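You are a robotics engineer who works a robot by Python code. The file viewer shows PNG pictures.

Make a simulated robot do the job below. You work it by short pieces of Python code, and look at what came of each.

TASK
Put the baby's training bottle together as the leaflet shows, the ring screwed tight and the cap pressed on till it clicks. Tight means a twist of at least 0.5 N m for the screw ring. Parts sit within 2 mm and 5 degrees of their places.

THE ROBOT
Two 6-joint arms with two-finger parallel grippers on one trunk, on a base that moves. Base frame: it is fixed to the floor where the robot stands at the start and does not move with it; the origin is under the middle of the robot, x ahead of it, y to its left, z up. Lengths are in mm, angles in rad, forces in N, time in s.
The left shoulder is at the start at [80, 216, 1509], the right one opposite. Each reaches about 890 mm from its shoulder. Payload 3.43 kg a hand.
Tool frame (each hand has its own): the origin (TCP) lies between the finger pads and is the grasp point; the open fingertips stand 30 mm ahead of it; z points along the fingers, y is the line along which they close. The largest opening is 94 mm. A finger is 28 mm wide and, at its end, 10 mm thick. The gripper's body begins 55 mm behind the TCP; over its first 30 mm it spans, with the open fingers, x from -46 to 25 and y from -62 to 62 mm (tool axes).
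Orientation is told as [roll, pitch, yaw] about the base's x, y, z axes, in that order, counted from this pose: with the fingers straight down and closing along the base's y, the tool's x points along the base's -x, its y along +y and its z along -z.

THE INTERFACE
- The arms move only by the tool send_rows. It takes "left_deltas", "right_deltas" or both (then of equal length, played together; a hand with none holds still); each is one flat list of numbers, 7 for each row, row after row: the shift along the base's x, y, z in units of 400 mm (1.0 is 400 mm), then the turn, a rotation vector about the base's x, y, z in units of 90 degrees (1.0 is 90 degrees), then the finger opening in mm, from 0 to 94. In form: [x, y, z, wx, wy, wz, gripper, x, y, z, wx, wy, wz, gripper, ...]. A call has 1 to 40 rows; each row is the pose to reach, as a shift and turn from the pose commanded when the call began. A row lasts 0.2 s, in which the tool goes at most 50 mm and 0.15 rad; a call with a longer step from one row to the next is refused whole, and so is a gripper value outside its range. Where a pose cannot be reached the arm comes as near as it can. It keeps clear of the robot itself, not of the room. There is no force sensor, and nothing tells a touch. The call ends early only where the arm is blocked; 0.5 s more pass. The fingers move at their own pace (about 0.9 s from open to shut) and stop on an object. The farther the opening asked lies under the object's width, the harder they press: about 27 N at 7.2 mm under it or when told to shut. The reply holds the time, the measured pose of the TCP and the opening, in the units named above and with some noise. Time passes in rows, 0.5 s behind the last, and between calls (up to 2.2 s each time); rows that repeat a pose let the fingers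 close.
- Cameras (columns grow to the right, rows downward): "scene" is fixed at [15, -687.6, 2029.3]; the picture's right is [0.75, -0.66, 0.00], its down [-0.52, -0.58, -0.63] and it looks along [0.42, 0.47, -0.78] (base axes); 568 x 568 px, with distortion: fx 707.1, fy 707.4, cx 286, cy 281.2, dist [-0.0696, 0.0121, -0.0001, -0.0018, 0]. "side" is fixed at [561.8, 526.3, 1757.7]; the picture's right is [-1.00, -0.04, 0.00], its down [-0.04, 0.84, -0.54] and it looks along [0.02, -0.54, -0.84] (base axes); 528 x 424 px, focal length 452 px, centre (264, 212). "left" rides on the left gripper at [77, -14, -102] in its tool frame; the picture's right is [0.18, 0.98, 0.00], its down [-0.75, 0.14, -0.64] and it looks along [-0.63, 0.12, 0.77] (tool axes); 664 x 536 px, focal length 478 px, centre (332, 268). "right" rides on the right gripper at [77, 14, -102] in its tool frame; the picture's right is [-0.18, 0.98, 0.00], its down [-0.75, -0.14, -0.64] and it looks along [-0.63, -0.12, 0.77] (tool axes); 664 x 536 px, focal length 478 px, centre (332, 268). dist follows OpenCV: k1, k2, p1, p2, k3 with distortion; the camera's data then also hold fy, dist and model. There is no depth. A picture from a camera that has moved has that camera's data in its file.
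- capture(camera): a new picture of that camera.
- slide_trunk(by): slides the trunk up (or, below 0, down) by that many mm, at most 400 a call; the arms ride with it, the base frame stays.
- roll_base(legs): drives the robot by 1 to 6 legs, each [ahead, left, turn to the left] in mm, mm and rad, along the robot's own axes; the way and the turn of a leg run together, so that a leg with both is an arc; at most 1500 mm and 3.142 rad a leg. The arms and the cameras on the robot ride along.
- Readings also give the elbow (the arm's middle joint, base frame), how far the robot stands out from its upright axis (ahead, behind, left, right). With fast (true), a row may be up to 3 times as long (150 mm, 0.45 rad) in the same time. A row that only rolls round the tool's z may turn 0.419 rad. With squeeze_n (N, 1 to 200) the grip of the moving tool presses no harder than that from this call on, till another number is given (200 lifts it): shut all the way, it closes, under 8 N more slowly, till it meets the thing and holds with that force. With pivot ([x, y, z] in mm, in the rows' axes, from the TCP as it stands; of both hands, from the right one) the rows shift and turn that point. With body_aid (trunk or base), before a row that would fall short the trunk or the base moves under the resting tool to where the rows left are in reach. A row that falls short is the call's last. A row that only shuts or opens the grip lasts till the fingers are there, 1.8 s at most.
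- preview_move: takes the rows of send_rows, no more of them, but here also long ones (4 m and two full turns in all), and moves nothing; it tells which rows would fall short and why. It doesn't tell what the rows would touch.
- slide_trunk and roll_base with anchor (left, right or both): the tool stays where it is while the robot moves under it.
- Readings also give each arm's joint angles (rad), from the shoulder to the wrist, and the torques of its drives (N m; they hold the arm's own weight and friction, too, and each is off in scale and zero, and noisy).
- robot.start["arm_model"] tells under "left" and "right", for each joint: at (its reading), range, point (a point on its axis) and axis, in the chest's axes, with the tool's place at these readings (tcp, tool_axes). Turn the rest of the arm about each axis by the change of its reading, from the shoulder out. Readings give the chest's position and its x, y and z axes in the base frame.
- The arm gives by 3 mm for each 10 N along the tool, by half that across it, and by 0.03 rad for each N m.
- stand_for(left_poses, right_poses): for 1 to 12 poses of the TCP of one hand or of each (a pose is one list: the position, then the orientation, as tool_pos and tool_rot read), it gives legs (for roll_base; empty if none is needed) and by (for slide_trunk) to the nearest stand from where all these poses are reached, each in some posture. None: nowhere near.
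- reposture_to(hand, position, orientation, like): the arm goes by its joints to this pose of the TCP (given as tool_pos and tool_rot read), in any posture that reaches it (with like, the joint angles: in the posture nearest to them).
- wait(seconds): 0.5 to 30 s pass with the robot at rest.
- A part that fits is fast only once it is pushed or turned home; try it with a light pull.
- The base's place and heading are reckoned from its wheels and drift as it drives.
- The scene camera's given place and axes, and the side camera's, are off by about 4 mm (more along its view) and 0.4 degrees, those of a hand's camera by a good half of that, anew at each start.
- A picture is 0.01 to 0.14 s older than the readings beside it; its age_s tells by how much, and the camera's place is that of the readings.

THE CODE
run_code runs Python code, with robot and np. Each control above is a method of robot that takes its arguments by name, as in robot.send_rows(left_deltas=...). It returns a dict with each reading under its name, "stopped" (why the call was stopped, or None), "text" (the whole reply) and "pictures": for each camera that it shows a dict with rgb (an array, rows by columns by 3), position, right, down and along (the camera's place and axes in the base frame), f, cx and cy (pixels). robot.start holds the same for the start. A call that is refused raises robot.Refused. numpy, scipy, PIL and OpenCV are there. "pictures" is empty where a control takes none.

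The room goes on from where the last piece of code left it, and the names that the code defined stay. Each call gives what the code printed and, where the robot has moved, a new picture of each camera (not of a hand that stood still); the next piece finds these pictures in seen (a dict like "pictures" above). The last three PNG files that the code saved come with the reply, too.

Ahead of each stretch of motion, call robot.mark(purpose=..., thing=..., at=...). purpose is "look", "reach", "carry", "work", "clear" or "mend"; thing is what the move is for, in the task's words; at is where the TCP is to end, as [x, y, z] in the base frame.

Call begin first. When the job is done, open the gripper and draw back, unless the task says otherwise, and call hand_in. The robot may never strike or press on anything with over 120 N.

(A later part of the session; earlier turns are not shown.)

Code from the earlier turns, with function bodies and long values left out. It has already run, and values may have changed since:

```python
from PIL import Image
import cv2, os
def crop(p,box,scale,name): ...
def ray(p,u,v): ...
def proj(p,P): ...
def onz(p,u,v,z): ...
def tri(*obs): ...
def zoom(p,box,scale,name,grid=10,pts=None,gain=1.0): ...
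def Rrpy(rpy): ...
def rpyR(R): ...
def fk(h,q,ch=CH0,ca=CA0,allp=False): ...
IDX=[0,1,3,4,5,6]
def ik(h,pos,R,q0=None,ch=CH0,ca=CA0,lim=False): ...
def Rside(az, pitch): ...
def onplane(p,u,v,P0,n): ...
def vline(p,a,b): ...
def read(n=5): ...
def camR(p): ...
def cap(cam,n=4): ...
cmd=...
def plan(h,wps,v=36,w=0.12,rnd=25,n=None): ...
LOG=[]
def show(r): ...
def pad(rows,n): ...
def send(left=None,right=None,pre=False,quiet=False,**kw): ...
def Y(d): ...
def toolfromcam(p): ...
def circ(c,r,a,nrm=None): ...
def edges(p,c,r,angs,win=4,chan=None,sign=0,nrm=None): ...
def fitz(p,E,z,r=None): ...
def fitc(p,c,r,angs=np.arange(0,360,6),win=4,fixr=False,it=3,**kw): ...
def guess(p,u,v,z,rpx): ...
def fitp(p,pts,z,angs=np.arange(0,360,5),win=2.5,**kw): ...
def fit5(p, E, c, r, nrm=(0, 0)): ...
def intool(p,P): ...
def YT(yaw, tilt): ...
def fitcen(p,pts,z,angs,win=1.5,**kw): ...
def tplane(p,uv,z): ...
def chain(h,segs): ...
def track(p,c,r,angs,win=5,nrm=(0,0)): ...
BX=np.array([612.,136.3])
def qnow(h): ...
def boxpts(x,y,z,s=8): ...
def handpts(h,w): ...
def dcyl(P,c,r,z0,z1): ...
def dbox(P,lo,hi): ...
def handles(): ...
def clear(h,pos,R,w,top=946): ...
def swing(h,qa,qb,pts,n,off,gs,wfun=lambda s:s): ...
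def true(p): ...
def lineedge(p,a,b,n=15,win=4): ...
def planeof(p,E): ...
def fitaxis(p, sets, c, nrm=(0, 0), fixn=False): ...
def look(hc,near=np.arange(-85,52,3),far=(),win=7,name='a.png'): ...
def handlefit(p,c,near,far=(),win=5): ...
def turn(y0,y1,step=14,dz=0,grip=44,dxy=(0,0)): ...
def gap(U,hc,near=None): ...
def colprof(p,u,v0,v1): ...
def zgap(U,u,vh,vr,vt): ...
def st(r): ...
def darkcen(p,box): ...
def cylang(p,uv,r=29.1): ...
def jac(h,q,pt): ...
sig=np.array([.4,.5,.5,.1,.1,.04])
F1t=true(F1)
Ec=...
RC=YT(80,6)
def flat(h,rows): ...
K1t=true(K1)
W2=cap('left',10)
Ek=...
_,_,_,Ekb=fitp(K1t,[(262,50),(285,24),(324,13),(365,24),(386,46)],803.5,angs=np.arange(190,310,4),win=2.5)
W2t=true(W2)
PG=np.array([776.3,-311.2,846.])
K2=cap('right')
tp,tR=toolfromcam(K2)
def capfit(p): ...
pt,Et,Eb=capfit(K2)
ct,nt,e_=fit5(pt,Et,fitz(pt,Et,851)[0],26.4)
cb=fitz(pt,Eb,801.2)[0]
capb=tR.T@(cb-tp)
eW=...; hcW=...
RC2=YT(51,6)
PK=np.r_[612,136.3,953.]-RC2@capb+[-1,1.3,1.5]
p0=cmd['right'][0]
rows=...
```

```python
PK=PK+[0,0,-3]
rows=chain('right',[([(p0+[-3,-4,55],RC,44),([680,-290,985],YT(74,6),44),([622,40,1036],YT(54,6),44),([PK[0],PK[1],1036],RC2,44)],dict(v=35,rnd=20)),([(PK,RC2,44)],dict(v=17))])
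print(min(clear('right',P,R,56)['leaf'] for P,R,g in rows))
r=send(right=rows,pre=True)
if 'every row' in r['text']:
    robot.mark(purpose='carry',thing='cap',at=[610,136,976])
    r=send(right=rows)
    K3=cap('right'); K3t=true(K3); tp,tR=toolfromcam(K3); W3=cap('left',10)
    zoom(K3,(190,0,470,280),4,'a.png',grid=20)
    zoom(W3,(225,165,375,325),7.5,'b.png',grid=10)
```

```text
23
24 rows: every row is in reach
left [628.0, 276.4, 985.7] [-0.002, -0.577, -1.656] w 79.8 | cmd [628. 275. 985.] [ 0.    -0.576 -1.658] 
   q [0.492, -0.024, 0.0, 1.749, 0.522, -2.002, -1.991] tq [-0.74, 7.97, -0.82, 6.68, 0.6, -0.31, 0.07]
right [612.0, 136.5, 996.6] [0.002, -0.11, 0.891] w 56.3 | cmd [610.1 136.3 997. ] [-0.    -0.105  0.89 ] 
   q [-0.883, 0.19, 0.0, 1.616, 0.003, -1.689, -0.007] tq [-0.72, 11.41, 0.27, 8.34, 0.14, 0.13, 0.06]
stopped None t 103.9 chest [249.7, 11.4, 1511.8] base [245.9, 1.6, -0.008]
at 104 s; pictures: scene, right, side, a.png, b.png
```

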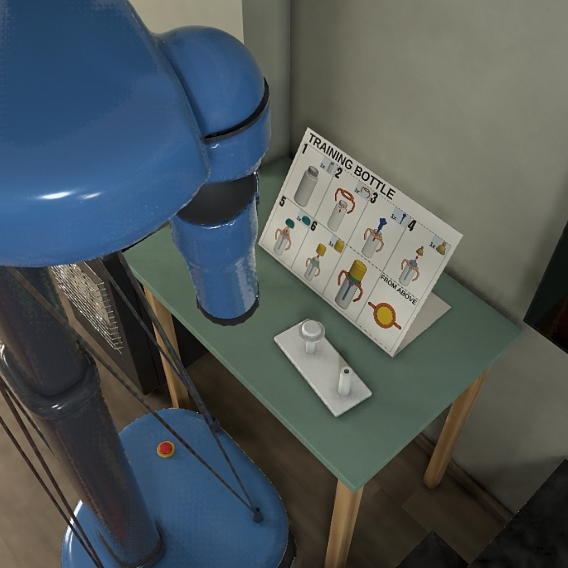

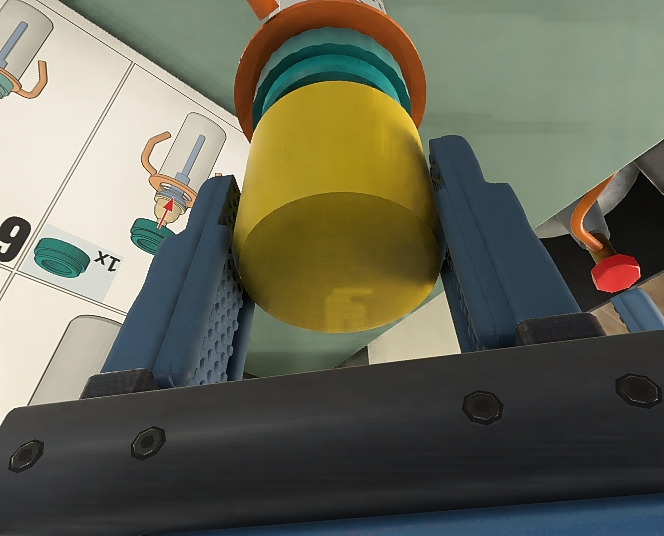

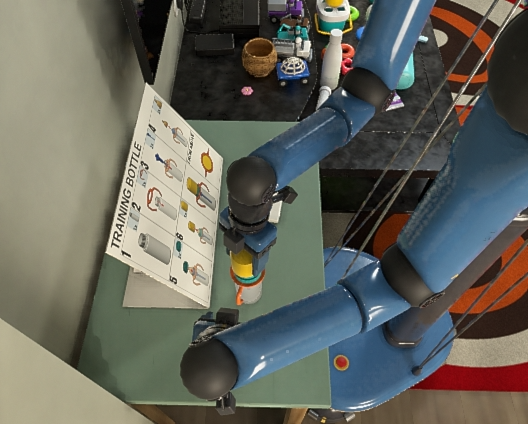

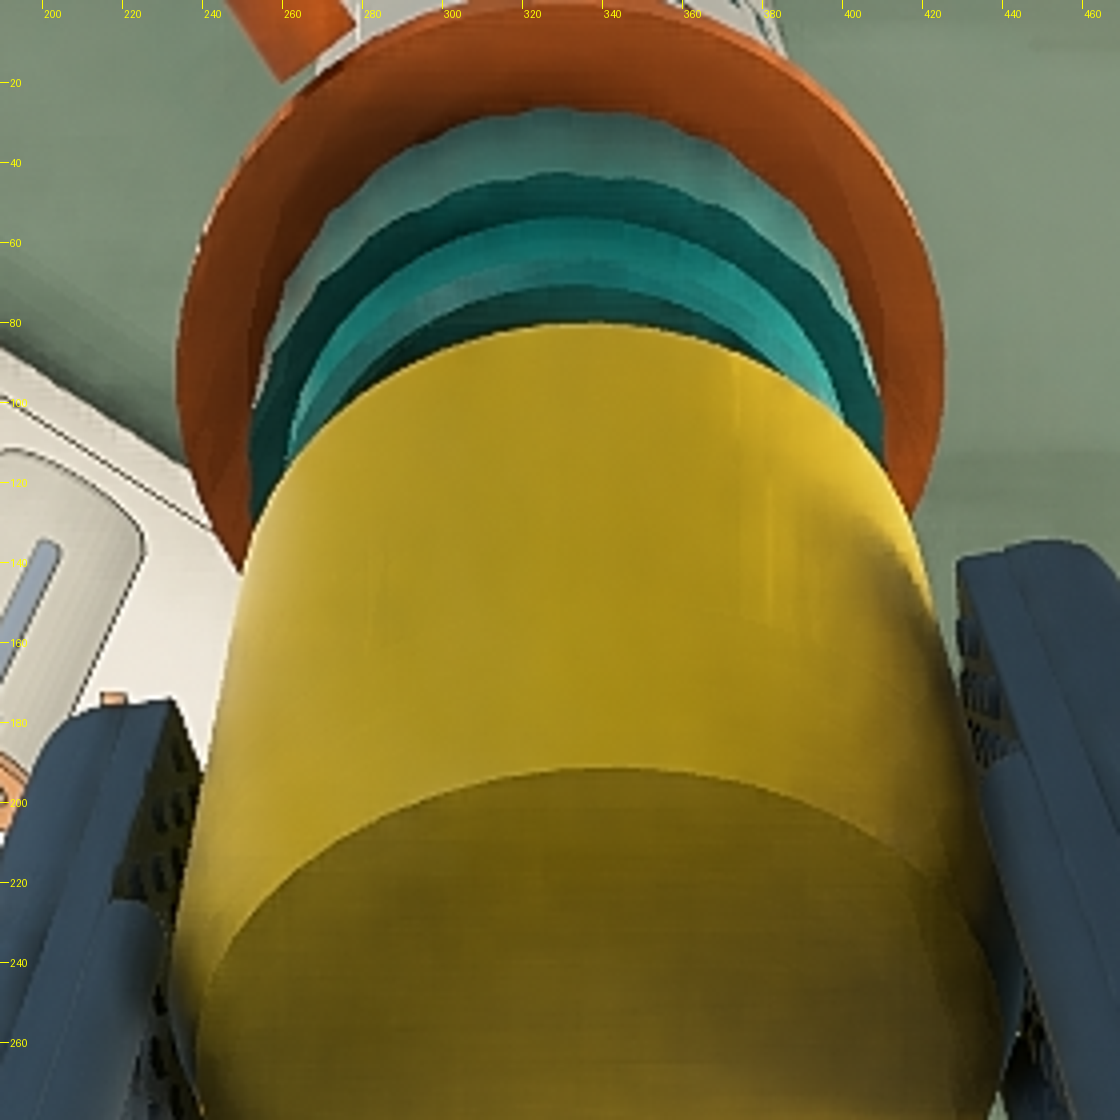

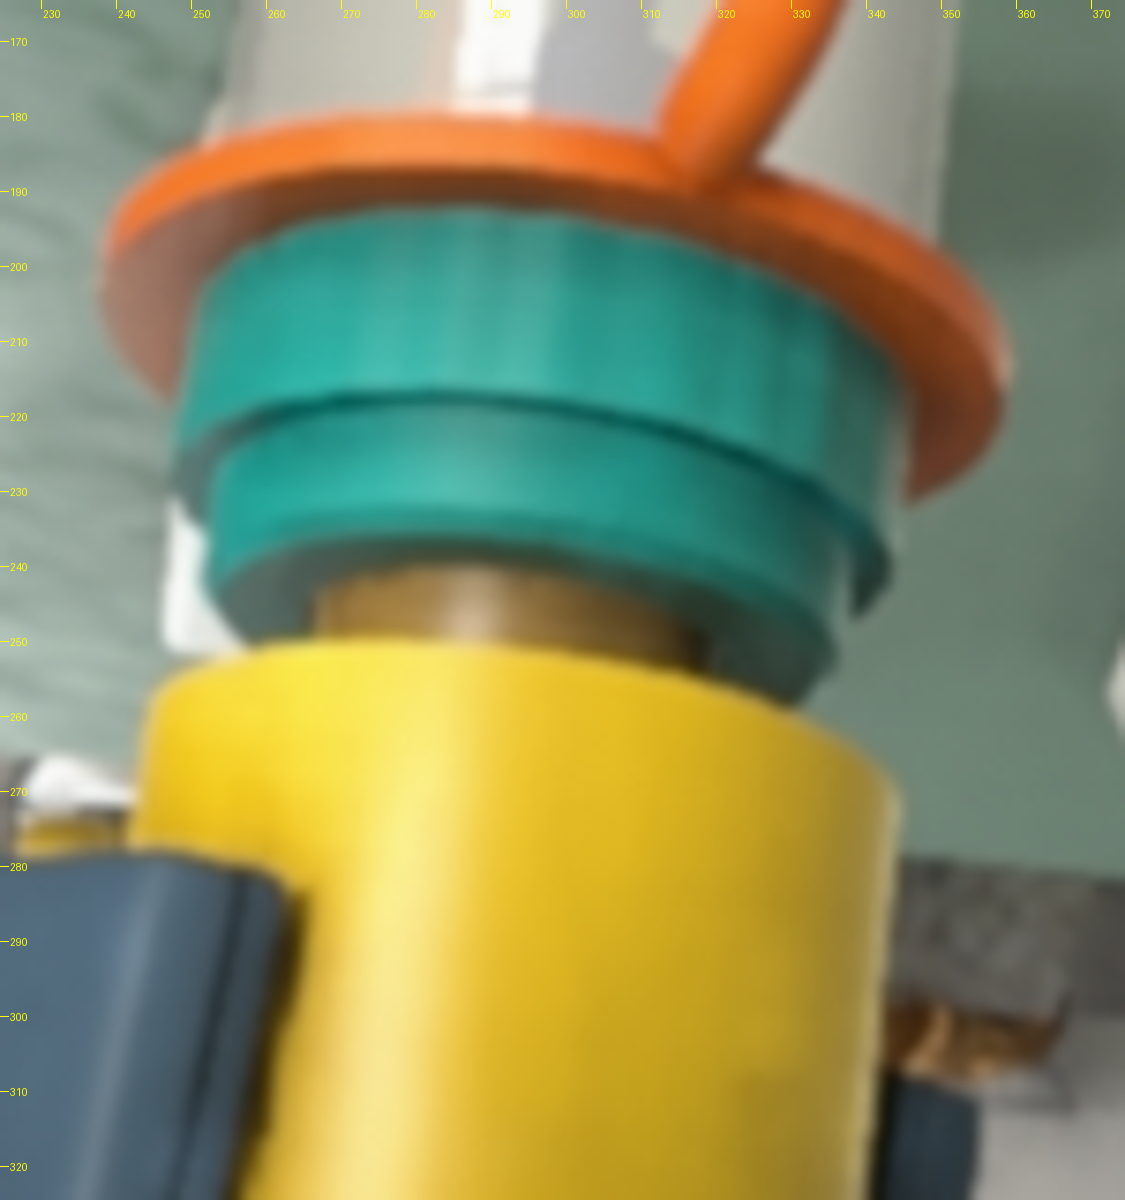

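```python
W3t=true(W3)
def ringR(pt):
    _,_,_,Eh=fitp(pt,[(233.3,95),(425.7,90),(331,1),(243,130),(421,118)],915.5,angs=np.r_[np.arange(108,200,3),np.arange(275,335,3)],win=2)
    _,_,_,Es=fitp(pt,[(264,103),(290,66),(332,53.7),(375,66),(398,98)],930.5,angs=np.arange(152,292,3),win=2)
    return Eh,Es
Eh,Es=ringR(K3t)
hc=fitaxis(K3t,[(Eh,36.25,0)],[612,136,915.5],(0,0),True)[0]; print('handle',hc.round(2))
print('step',fitz(K3t,Es,hc[2]+15.3))
_,Et,Eb=capfit(K3)
cb=fitaxis(K3t,[(Eb,28.6,0)],tp+tR@capb,(0,0),True)[0]; print('cap bottom',cb.round(2),(tR.T@(cb-tp)).round(2)); ct,nt,_=fit5(K3t,Et,cb+[0,0,49.3],26.4); print('cap top',ct.round(2),np.degrees(nt).round(2))
sR=fitz(K3t,Es,hc[2]+15.3)[0]
_,_,_,EsL=fitp(W3t,[(248,225),(262,217.7),(285,216),(315,222),(342,238)],931,angs=np.arange(10,150,5),win=1.5)
_,_,_,EbL=fitp(W3t,[(244.7,258),(258,251),(282,249.5),(320,255.5),(343.5,269)],950,angs=np.arange(10,150,5),win=1.5)
sL=fitaxis(W3t,[(EsL,28.2,0)],[611,136,931],(0,0),True)[0]; bL=fitaxis(W3t,[(EbL,28.6,0)],[611,136,950],(0,0),True)[0]; print('left: step',sL.round(2),'cap',bL.round(2),'diff',(bL-sL).round(2),'right diff',(cb-sR).round(2))
def rel(pairs):
    M=[];b=[]
    for o,s,c in pairs:
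        d=(c-o)/np.linalg.norm(c-o); Pm=np.eye(3)-np.outer(d,d)*(1-.15); M.append(Pm); b.append(Pm@(c-s))
    return np.linalg.lstsq(np.vstack(M),np.concatenate(b),rcond=None)[0]
print('combined',rel([(K3t['position'],sR,cb),(W3t['position'],sL,bL)]).round(2))
zoom(W3,(225,165,375,325),7.5,'b.png',grid=10,pts=np.vstack([EsL,EbL]))
```

```text
handle [611.91 134.51 916.14]
step (array([611.51301295, 134.48934255, 931.44292602]), np.float64(25.080545028862154), np.float64(0.02234987942057387))
cap bottom [613.45 137.1  951.07] [ 3.14  0.13 45.66]
cap top [ 614.14  137.53 1000.45] [0.44 0.08]
left: step [610.49 134.98 930.88] cap [612.09 135.6  950.15] diff [ 1.6   0.62 19.28] right diff [ 1.94  2.61 19.63]
combined [ 1.74  2.46 19.86]
at 104 s; pictures: b.png
```

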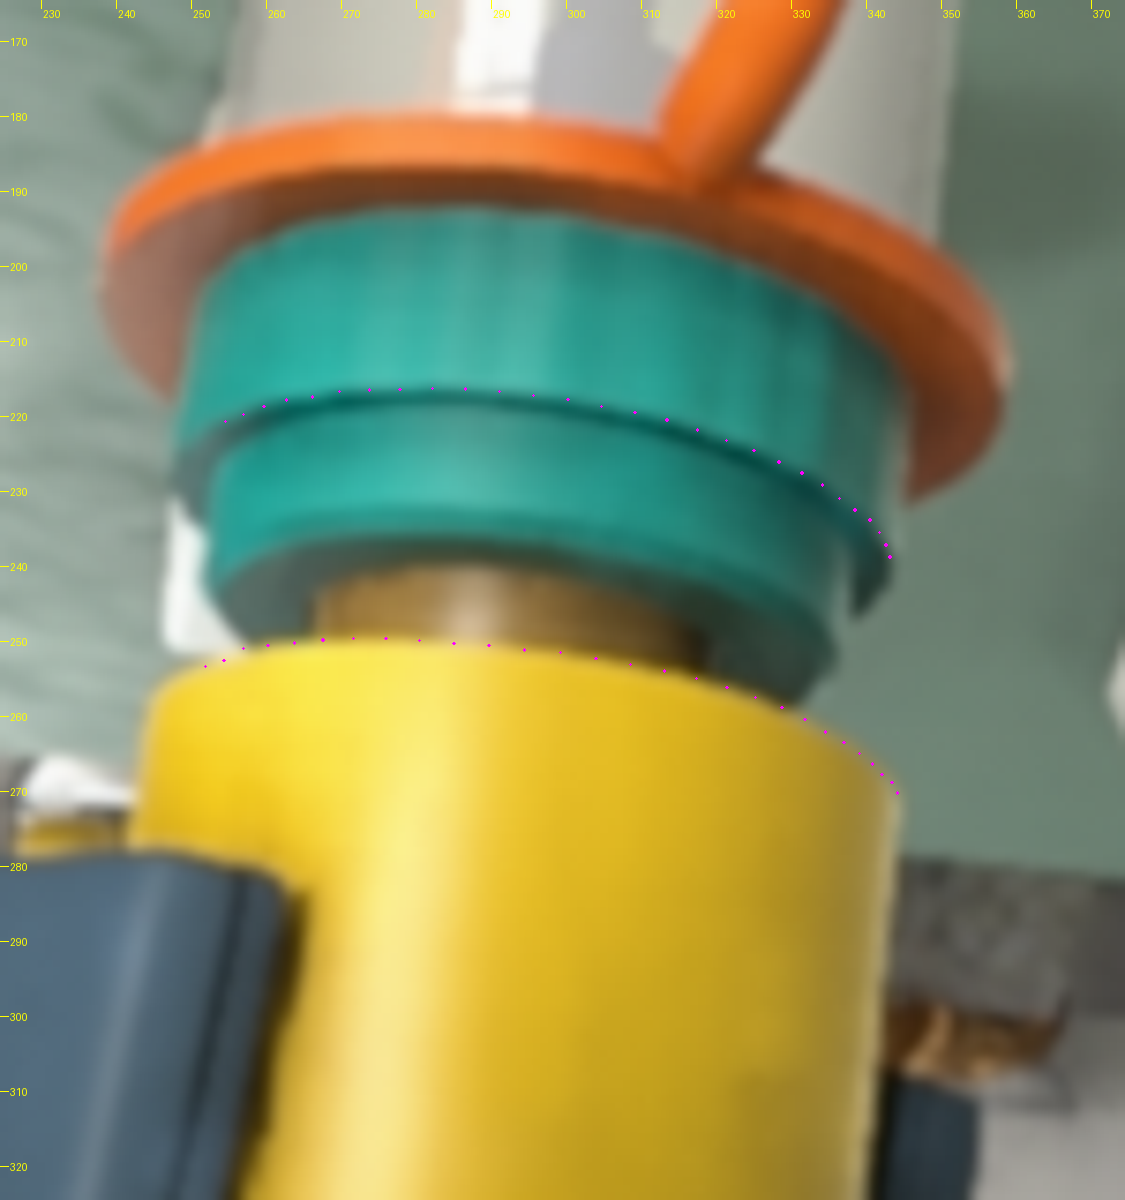

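```python
p0=cmd['right'][0]
r=send(right=plan('right',[(p0+[-1.75,-2.5,-6],RC2,44),(p0+[-1.75,-2.5,-12],RC2,44)],v=5,rnd=1))
def capstate(guess):
    K=cap('right'); Kt=true(K); tp,tR=toolfromcam(K); W=cap('left',10); Wt=true(W)
    h=np.array(guess,float)
    for w in (7,2.5,2):
        E=edges(Kt,h,36.25,np.r_[np.arange(118,190,3),np.arange(280,322,3)],w,chan=(-1,1,.5),sign=1); h=fitaxis(Kt,[(E,36.25,-1.0)],h,(0,0),True)[0]
    _,Et,Eb=capfit(K); cb=fitaxis(Kt,[(Eb,28.6,0)],tp+tR@capb,(0,0),True)[0]; ct,nt,_=fit5(Kt,Et,cb+[0,0,49.3],26.4)
    print('handle',h.round(2),'cap bottom',cb.round(2),'diff',(cb-h).round(2),'in tool',(tR.T@(cb-tp)).round(2),'tilt',np.degrees(nt).round(2))
    zoom(K,(190,0,470,280),4,'a.png',grid=20,pts=np.vstack([E,Eb])); zoom(W,(225,165,375,325),7.5,'b.png',grid=10)
    return K,W
K4,W4=capstate(hc)
```

```text
left [627.9, 276.3, 985.8] [-0.002, -0.577, -1.656] w 79.8 | cmd [628. 275. 985.] [ 0.    -0.576 -1.658] 
   q [0.492, -0.024, 0.0, 1.749, 0.522, -2.002, -1.991] tq [-0.61, 8.22, -0.64, 6.21, 0.63, -0.27, 0.02]
right [608.4, 133.0, 985.4] [0.001, -0.109, 0.892] w 56.3 | cmd [608.4 133.8 985. ] [-0.    -0.105  0.89 ] 
   q [-0.883, 0.176, 0.0, 1.599, 0.003, -1.66, -0.007] tq [-0.96, 10.42, 0.05, 8.94, 0.13, 0.13, 0.06]
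stopped None t 105.4 chest [249.6, 11.4, 1511.8] base [245.9, 1.6, -0.008]
handle [610.88 134.63 917.8 ] cap bottom [609.82 133.89 940.42] diff [-1.06 -0.74 22.62] in tool [ 3.17  0.15 45.53] tilt [0.42 0.13]
at 105 s; pictures: scene, right, side, a.png, b.png
```

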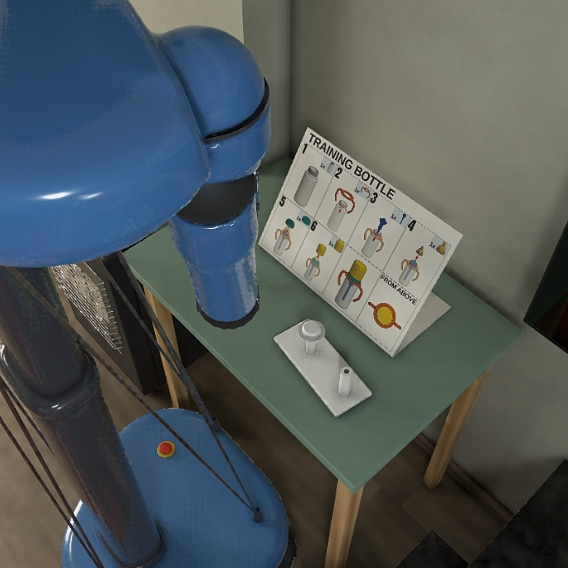

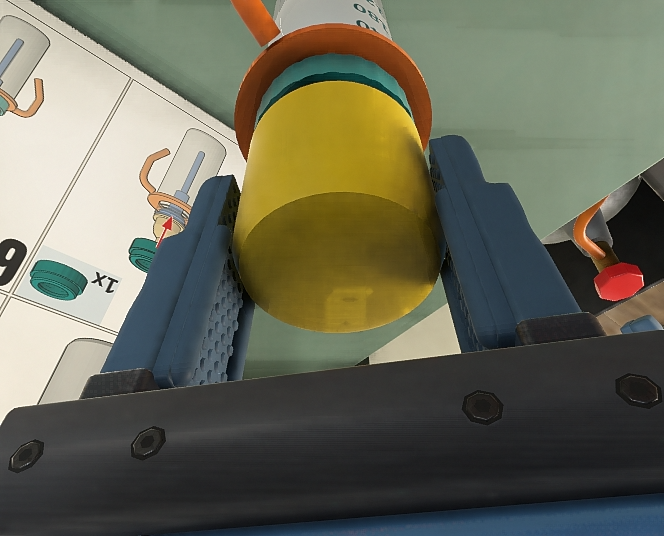

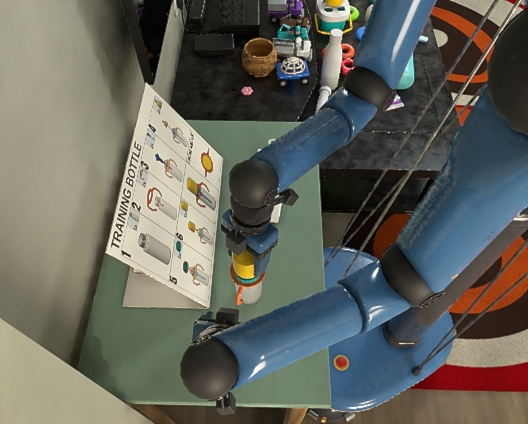

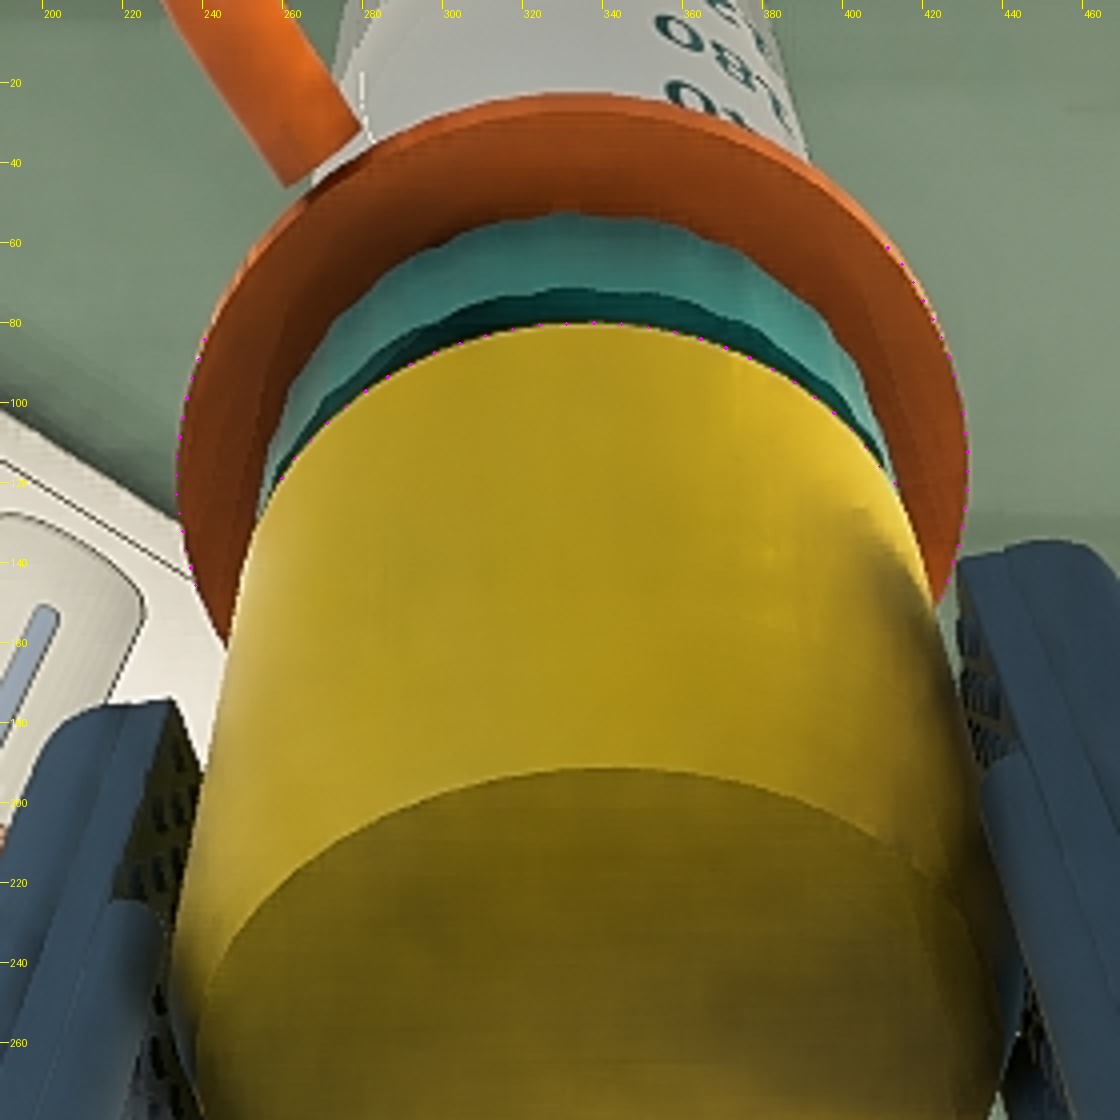

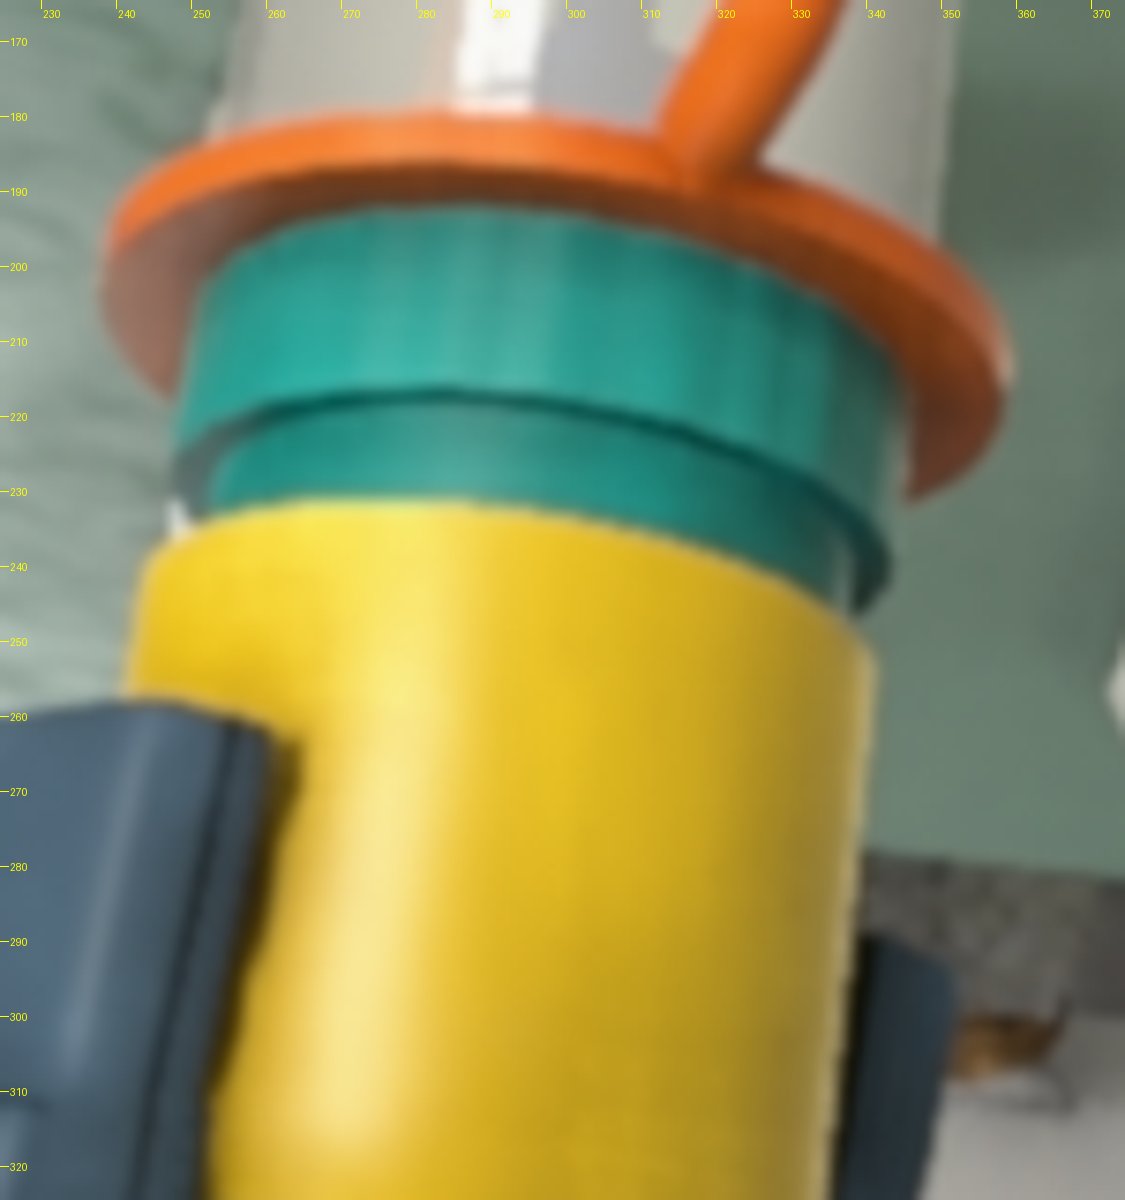

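```python
p0=cmd['right'][0]; tq0=np.array(LOG[-1][0]['right_joint torques'])
def force():
    l=LOG[-1][0]; J=jac('right',l['right_joint angles'],np.array([611,135,960.])); d=(np.array(l['right_joint torques'])-tq0)[IDX]
    print('force on cap',np.linalg.lstsq(J[:,:3]/sig[:,None],d/sig,rcond=None)[0].round(1))
robot.mark(purpose='work',thing='cap',at=[609,134,976])
r=send(right=plan('right',[(p0+[.7,.6,-3],RC2,44),(p0+[1.0,1.0,-12.5],RC2,44)],v=4,rnd=1)); force()
K5,W5=capstate(hc)
```

```text
left [625.4, 276.9, 985.8] [-0.003, -0.576, -1.657] w 79.8 | cmd [628. 275. 985.] [ 0.    -0.576 -1.658] 
   q [0.492, -0.024, 0.0, 1.747, 0.52, -2.0, -1.993] tq [-0.69, 8.39, -0.41, 6.1, 0.59, -0.2, 0.03]
right [610.7, 135.7, 975.7] [-0.001, -0.11, 0.886] w 56.3 | cmd [609.4 134.8 972.5] [-0.    -0.105  0.89 ] 
   q [-0.883, 0.185, 0.0, 1.559, 0.003, -1.628, -0.007] tq [-1.06, 7.16, 0.37, 4.9, 0.1, 0.55, 0.01]
stopped None t 106.8 chest [249.6, 9.7, 1512.4] base [245.8, 1.4, -0.008]
force on cap [  2.1   2.6 -12.3]
handle [610.9  135.27 915.95] cap bottom [610.74 135.39 930.04] diff [-0.16  0.12 14.09] in tool [ 3.37  0.18 45.4 ] tilt [-0.03  0.3 ]
at 107 s; pictures: scene, right, side, a.png, b.png
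```

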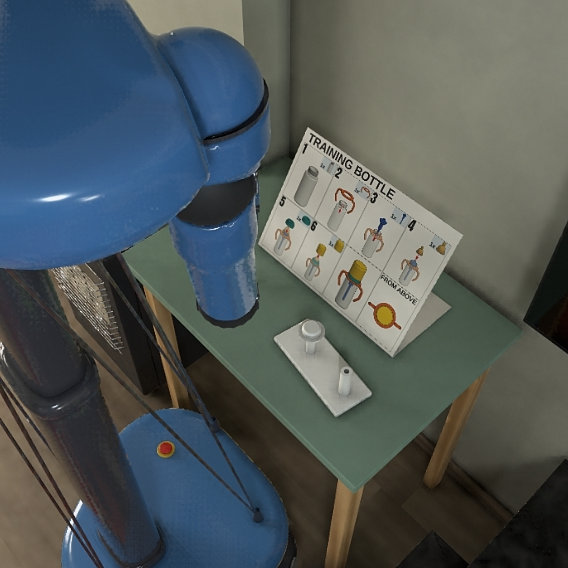

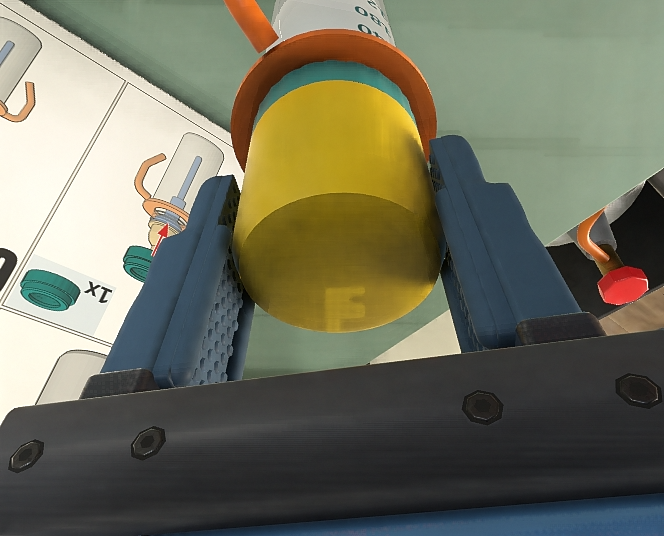

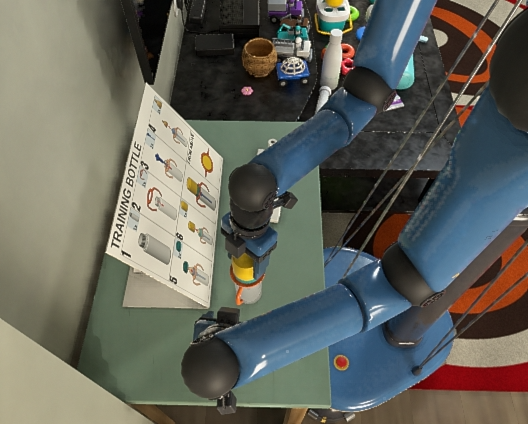

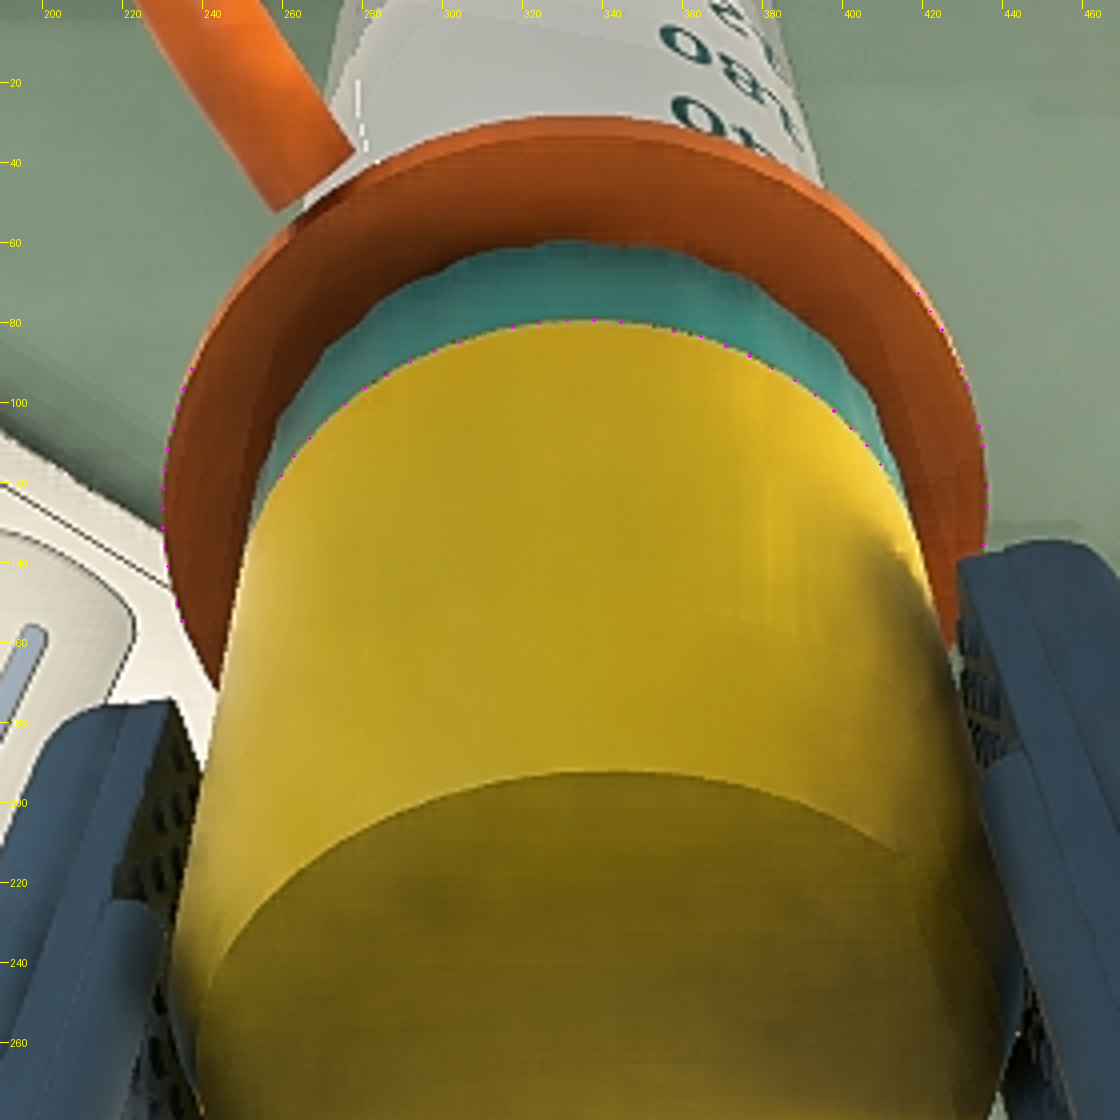

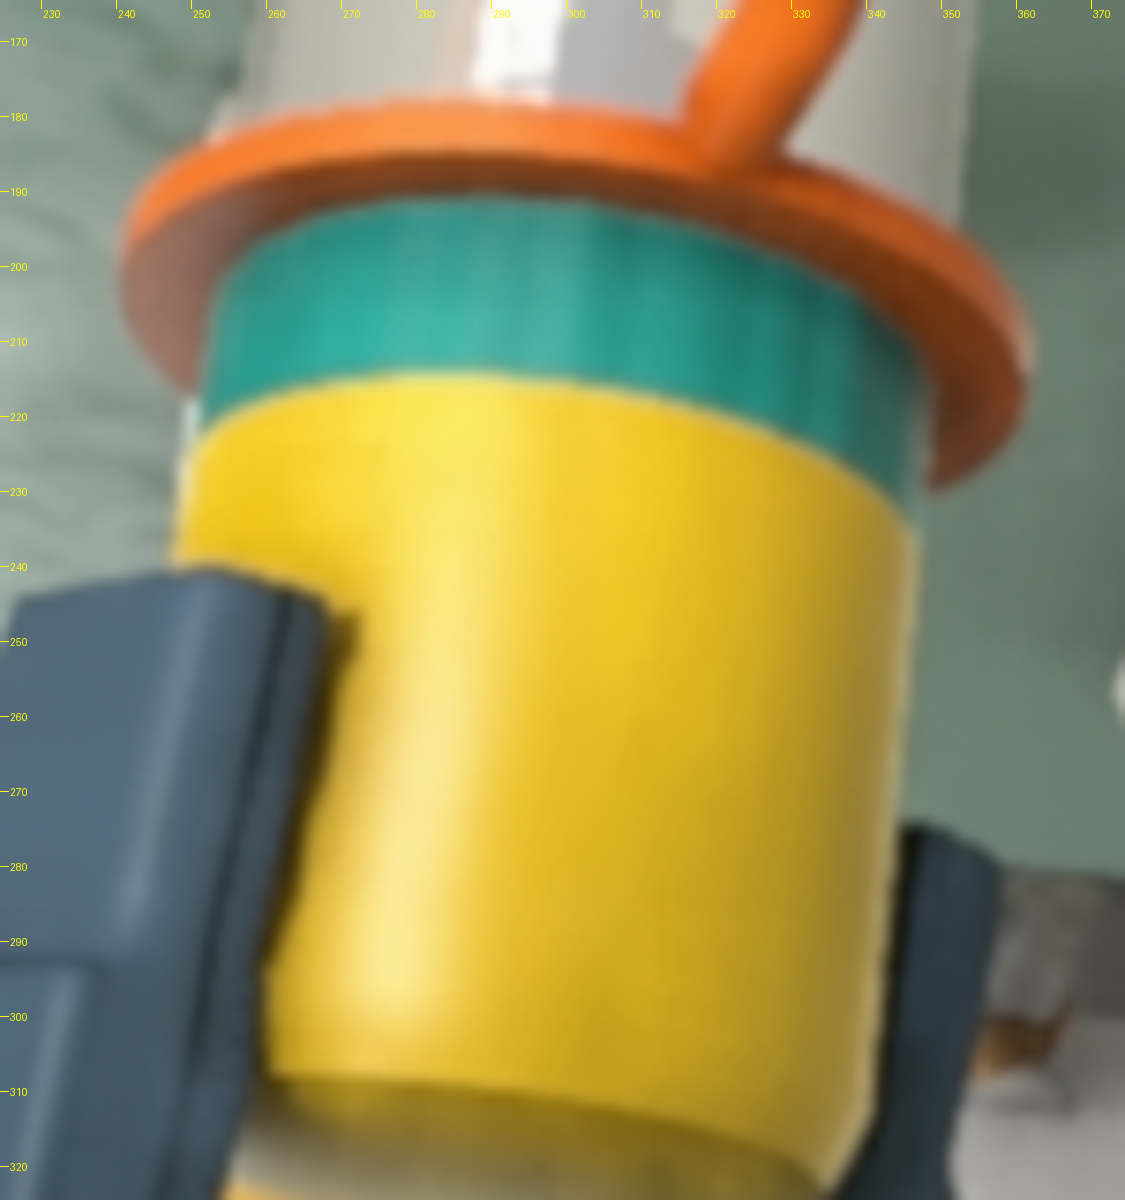

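```python
p0=cmd['right'][0]
r=send(right=[(p0+[.2,.3,-2],RC2,44.),(p0+[.4,.6,-4.3],RC2,44.)]); force()
K6,W6=capstate(hc)
robot.mark(purpose='work',thing='cap (light pull to check it)',at=[609,135,982])
r=send(right=plan('right',[(p0+[0,0,9.5],RC2,44)],v=5)); force()
K7,W7=capstate(hc+[0,0,5])
im=Image.new('RGB',(1400,1000))
for i,W in enumerate((W4,W6,W7)): im.paste(zoom(W,(228,5,383,335),3,'t.png',grid=20),(467*i,0))
os.remove('t.png'); im.save('c.png')
```

```text
left [625.0, 277.2, 986.2] [-0.001, -0.576, -1.657] w 79.8 | cmd [628. 275. 985.] [ 0.    -0.576 -1.658] 
   q [0.492, -0.024, 0.0, 1.747, 0.52, -2.0, -1.993] tq [-0.46, 7.43, -0.69, 6.27, 0.56, -0.18, 0.05]
right [610.8, 136.2, 975.7] [-0.002, -0.113, 0.889] w 56.3 | cmd [609.8 135.4 968.2] [-0.    -0.105  0.89 ] 
   q [-0.883, 0.185, 0.0, 1.559, 0.002, -1.623, -0.007] tq [-1.46, 4.95, 0.19, 2.58, 0.18, 0.47, 0.01]
stopped None t 107.4 chest [247.4, 10.7, 1512.9] base [245.8, 1.6, -0.008]
force on cap [  1.9   3.1 -18.3]
handle [611.63 135.84 918.01] cap bottom [611.39 135.91 932.18] diff [-0.24  0.08 14.17] in tool [ 3.61  0.2  45.22] tilt [0.1  0.14]
left [628.4, 277.7, 985.3] [-0.002, -0.576, -1.656] w 79.8 | cmd [628. 275. 985.] [ 0.    -0.576 -1.658] 
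   q [0.492, -0.024, 0.0, 1.749, 0.522, -2.002, -1.991] tq [-0.63, 7.62, -0.7, 6.71, 0.6, -0.28, 0.05]
right [610.2, 135.2, 981.6] [0.0, -0.107, 0.891] w 56.3 | cmd [609.4 134.8 982. ] [-0.    -0.105  0.89 ] 
   q [-0.885, 0.18, 0.0, 1.583, 0.003, -1.648, -0.007] tq [-0.81, 10.89, 0.36, 9.25, 0.17, 0.05, 0.12]
stopped None t 109.5 chest [250.1, 11.5, 1512.5] base [245.9, 1.6, -0.008]
force on cap [-0.4 -0.3  1.5]
handle [609.95 134.97 921.9 ] cap bottom [609.73 134.97 936.85] diff [-0.23 -0.   14.95] in tool [ 3.94  0.2  44.38] tilt [-0.33  0.72]
at 110 s; pictures: scene, right, side, a.png, b.png, c.png
```

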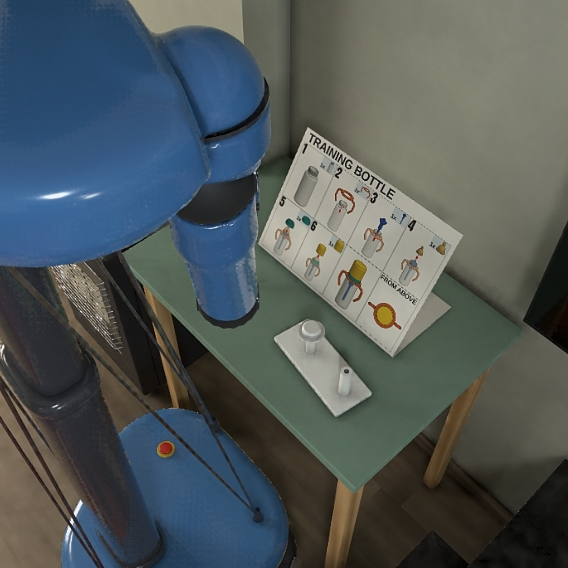

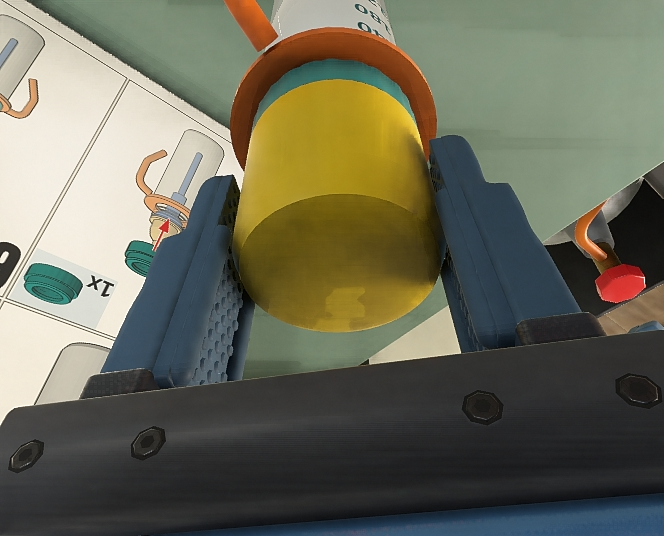

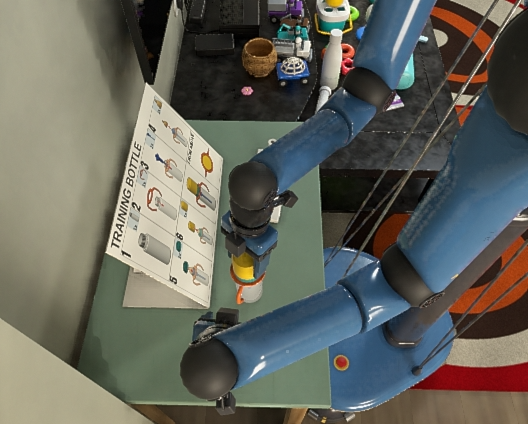

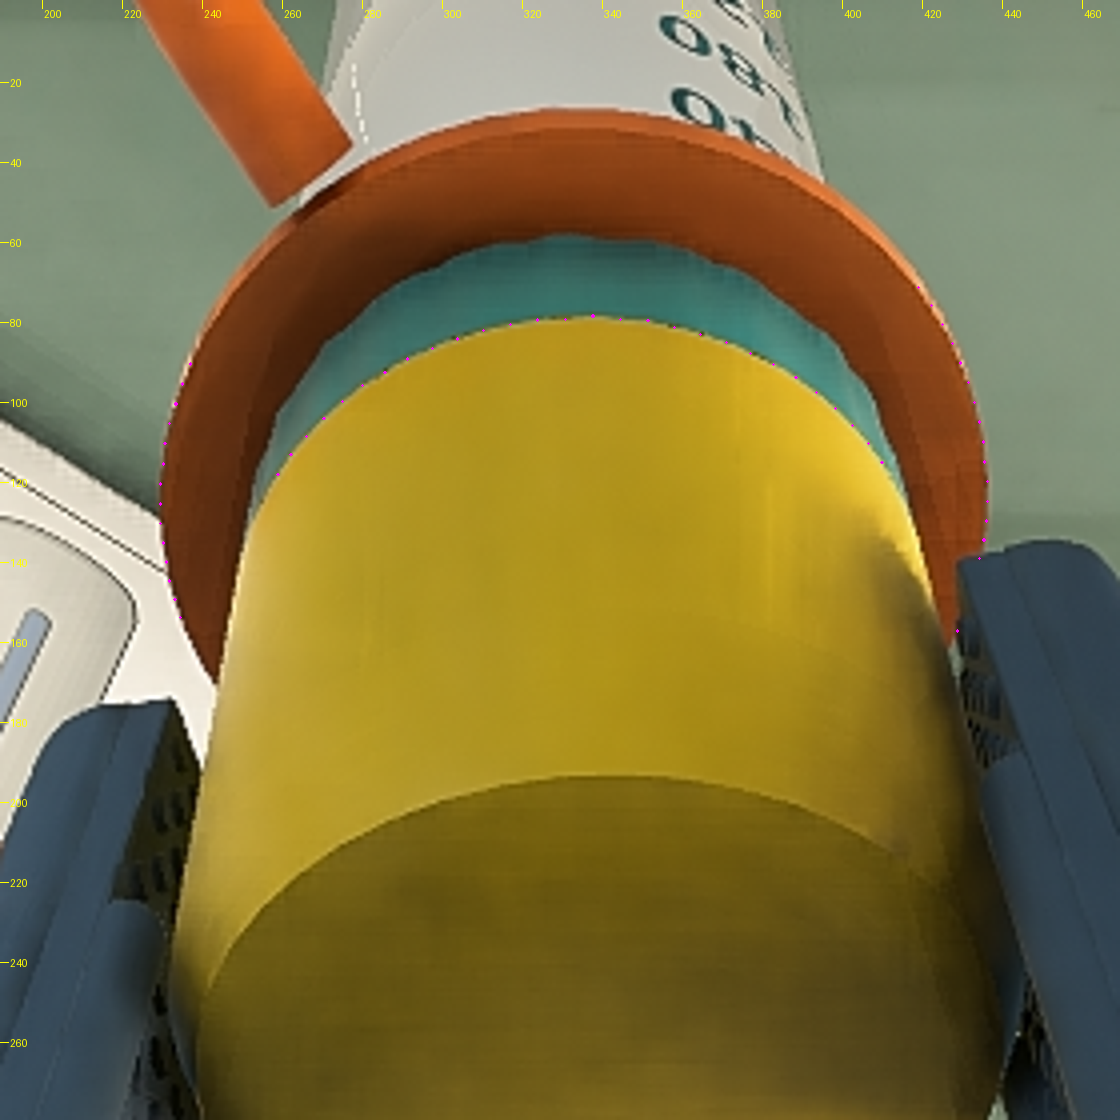

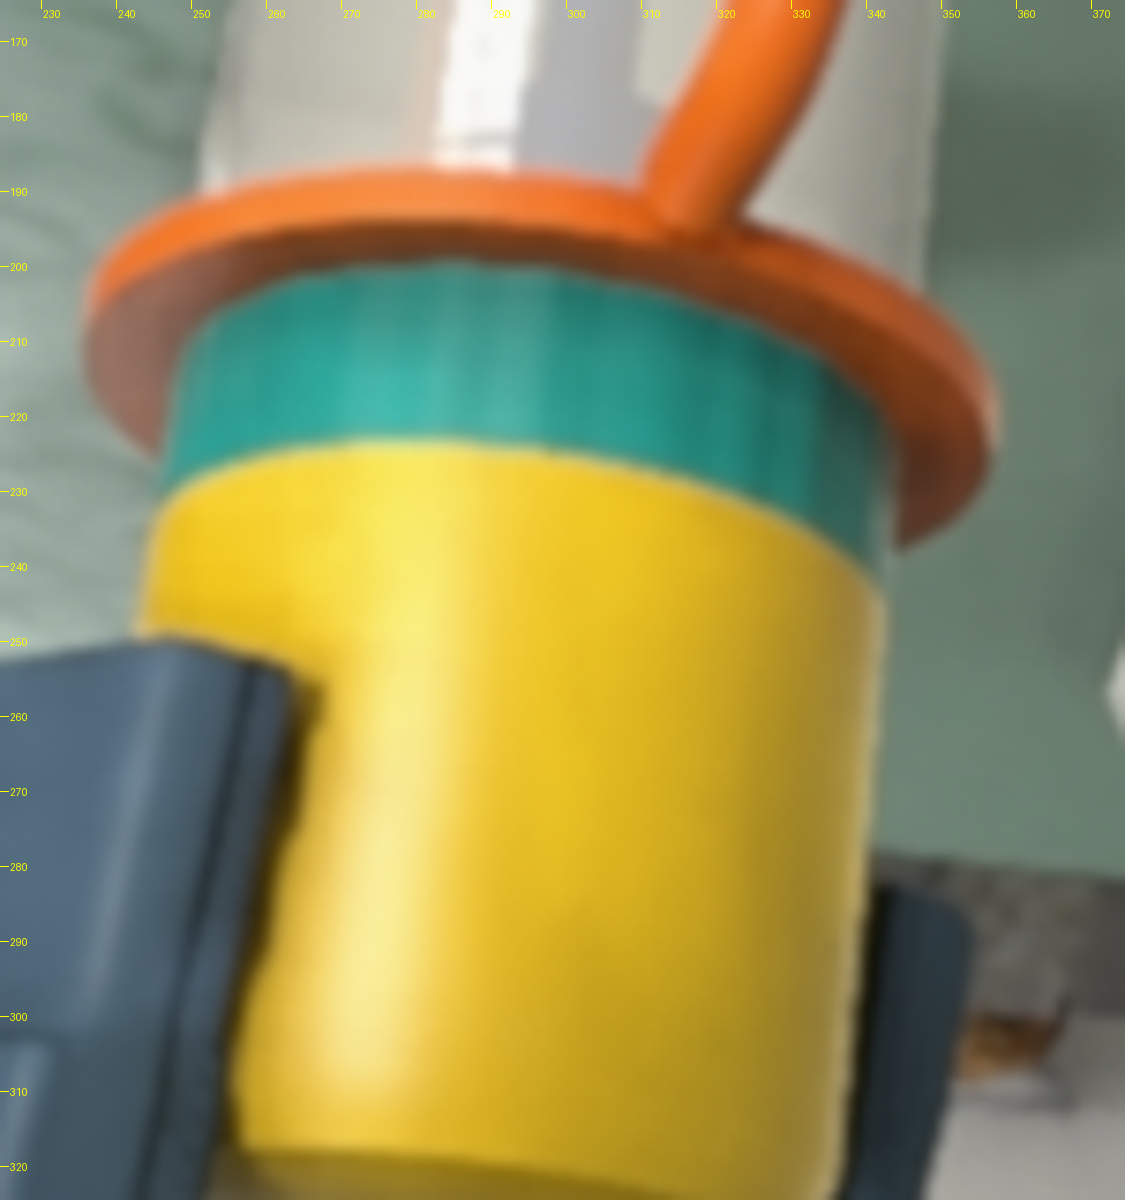

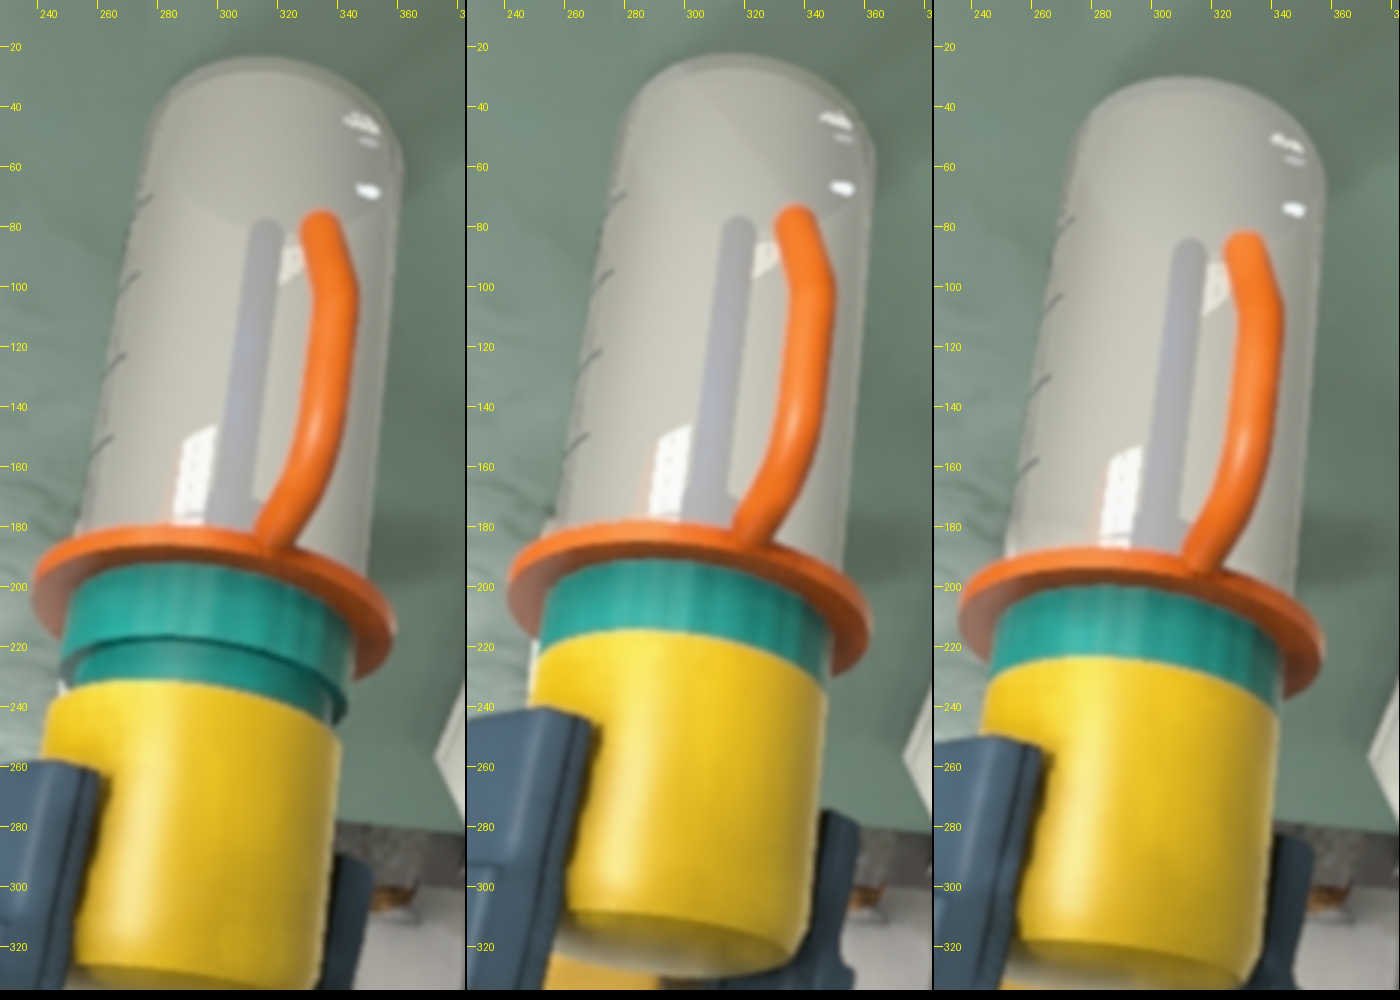

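```python
import inspect
print(cmd['right'][0], cmd['right'][2])
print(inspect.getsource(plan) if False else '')
rows=plan('right',[([609.4,134.8,976.2],RC2,44)],v=4)
print(np.array(rows).reshape(-1,7) if not isinstance(rows,tuple) else rows)
print(RC2)
r=send(right=rows,pre=True)
```

```text
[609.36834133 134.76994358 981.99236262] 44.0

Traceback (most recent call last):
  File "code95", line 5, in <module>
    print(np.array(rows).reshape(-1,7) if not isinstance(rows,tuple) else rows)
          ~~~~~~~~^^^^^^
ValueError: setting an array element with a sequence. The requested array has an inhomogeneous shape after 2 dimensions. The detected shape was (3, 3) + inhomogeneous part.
at 110 s; pictures: none, as the robot has not moved
```

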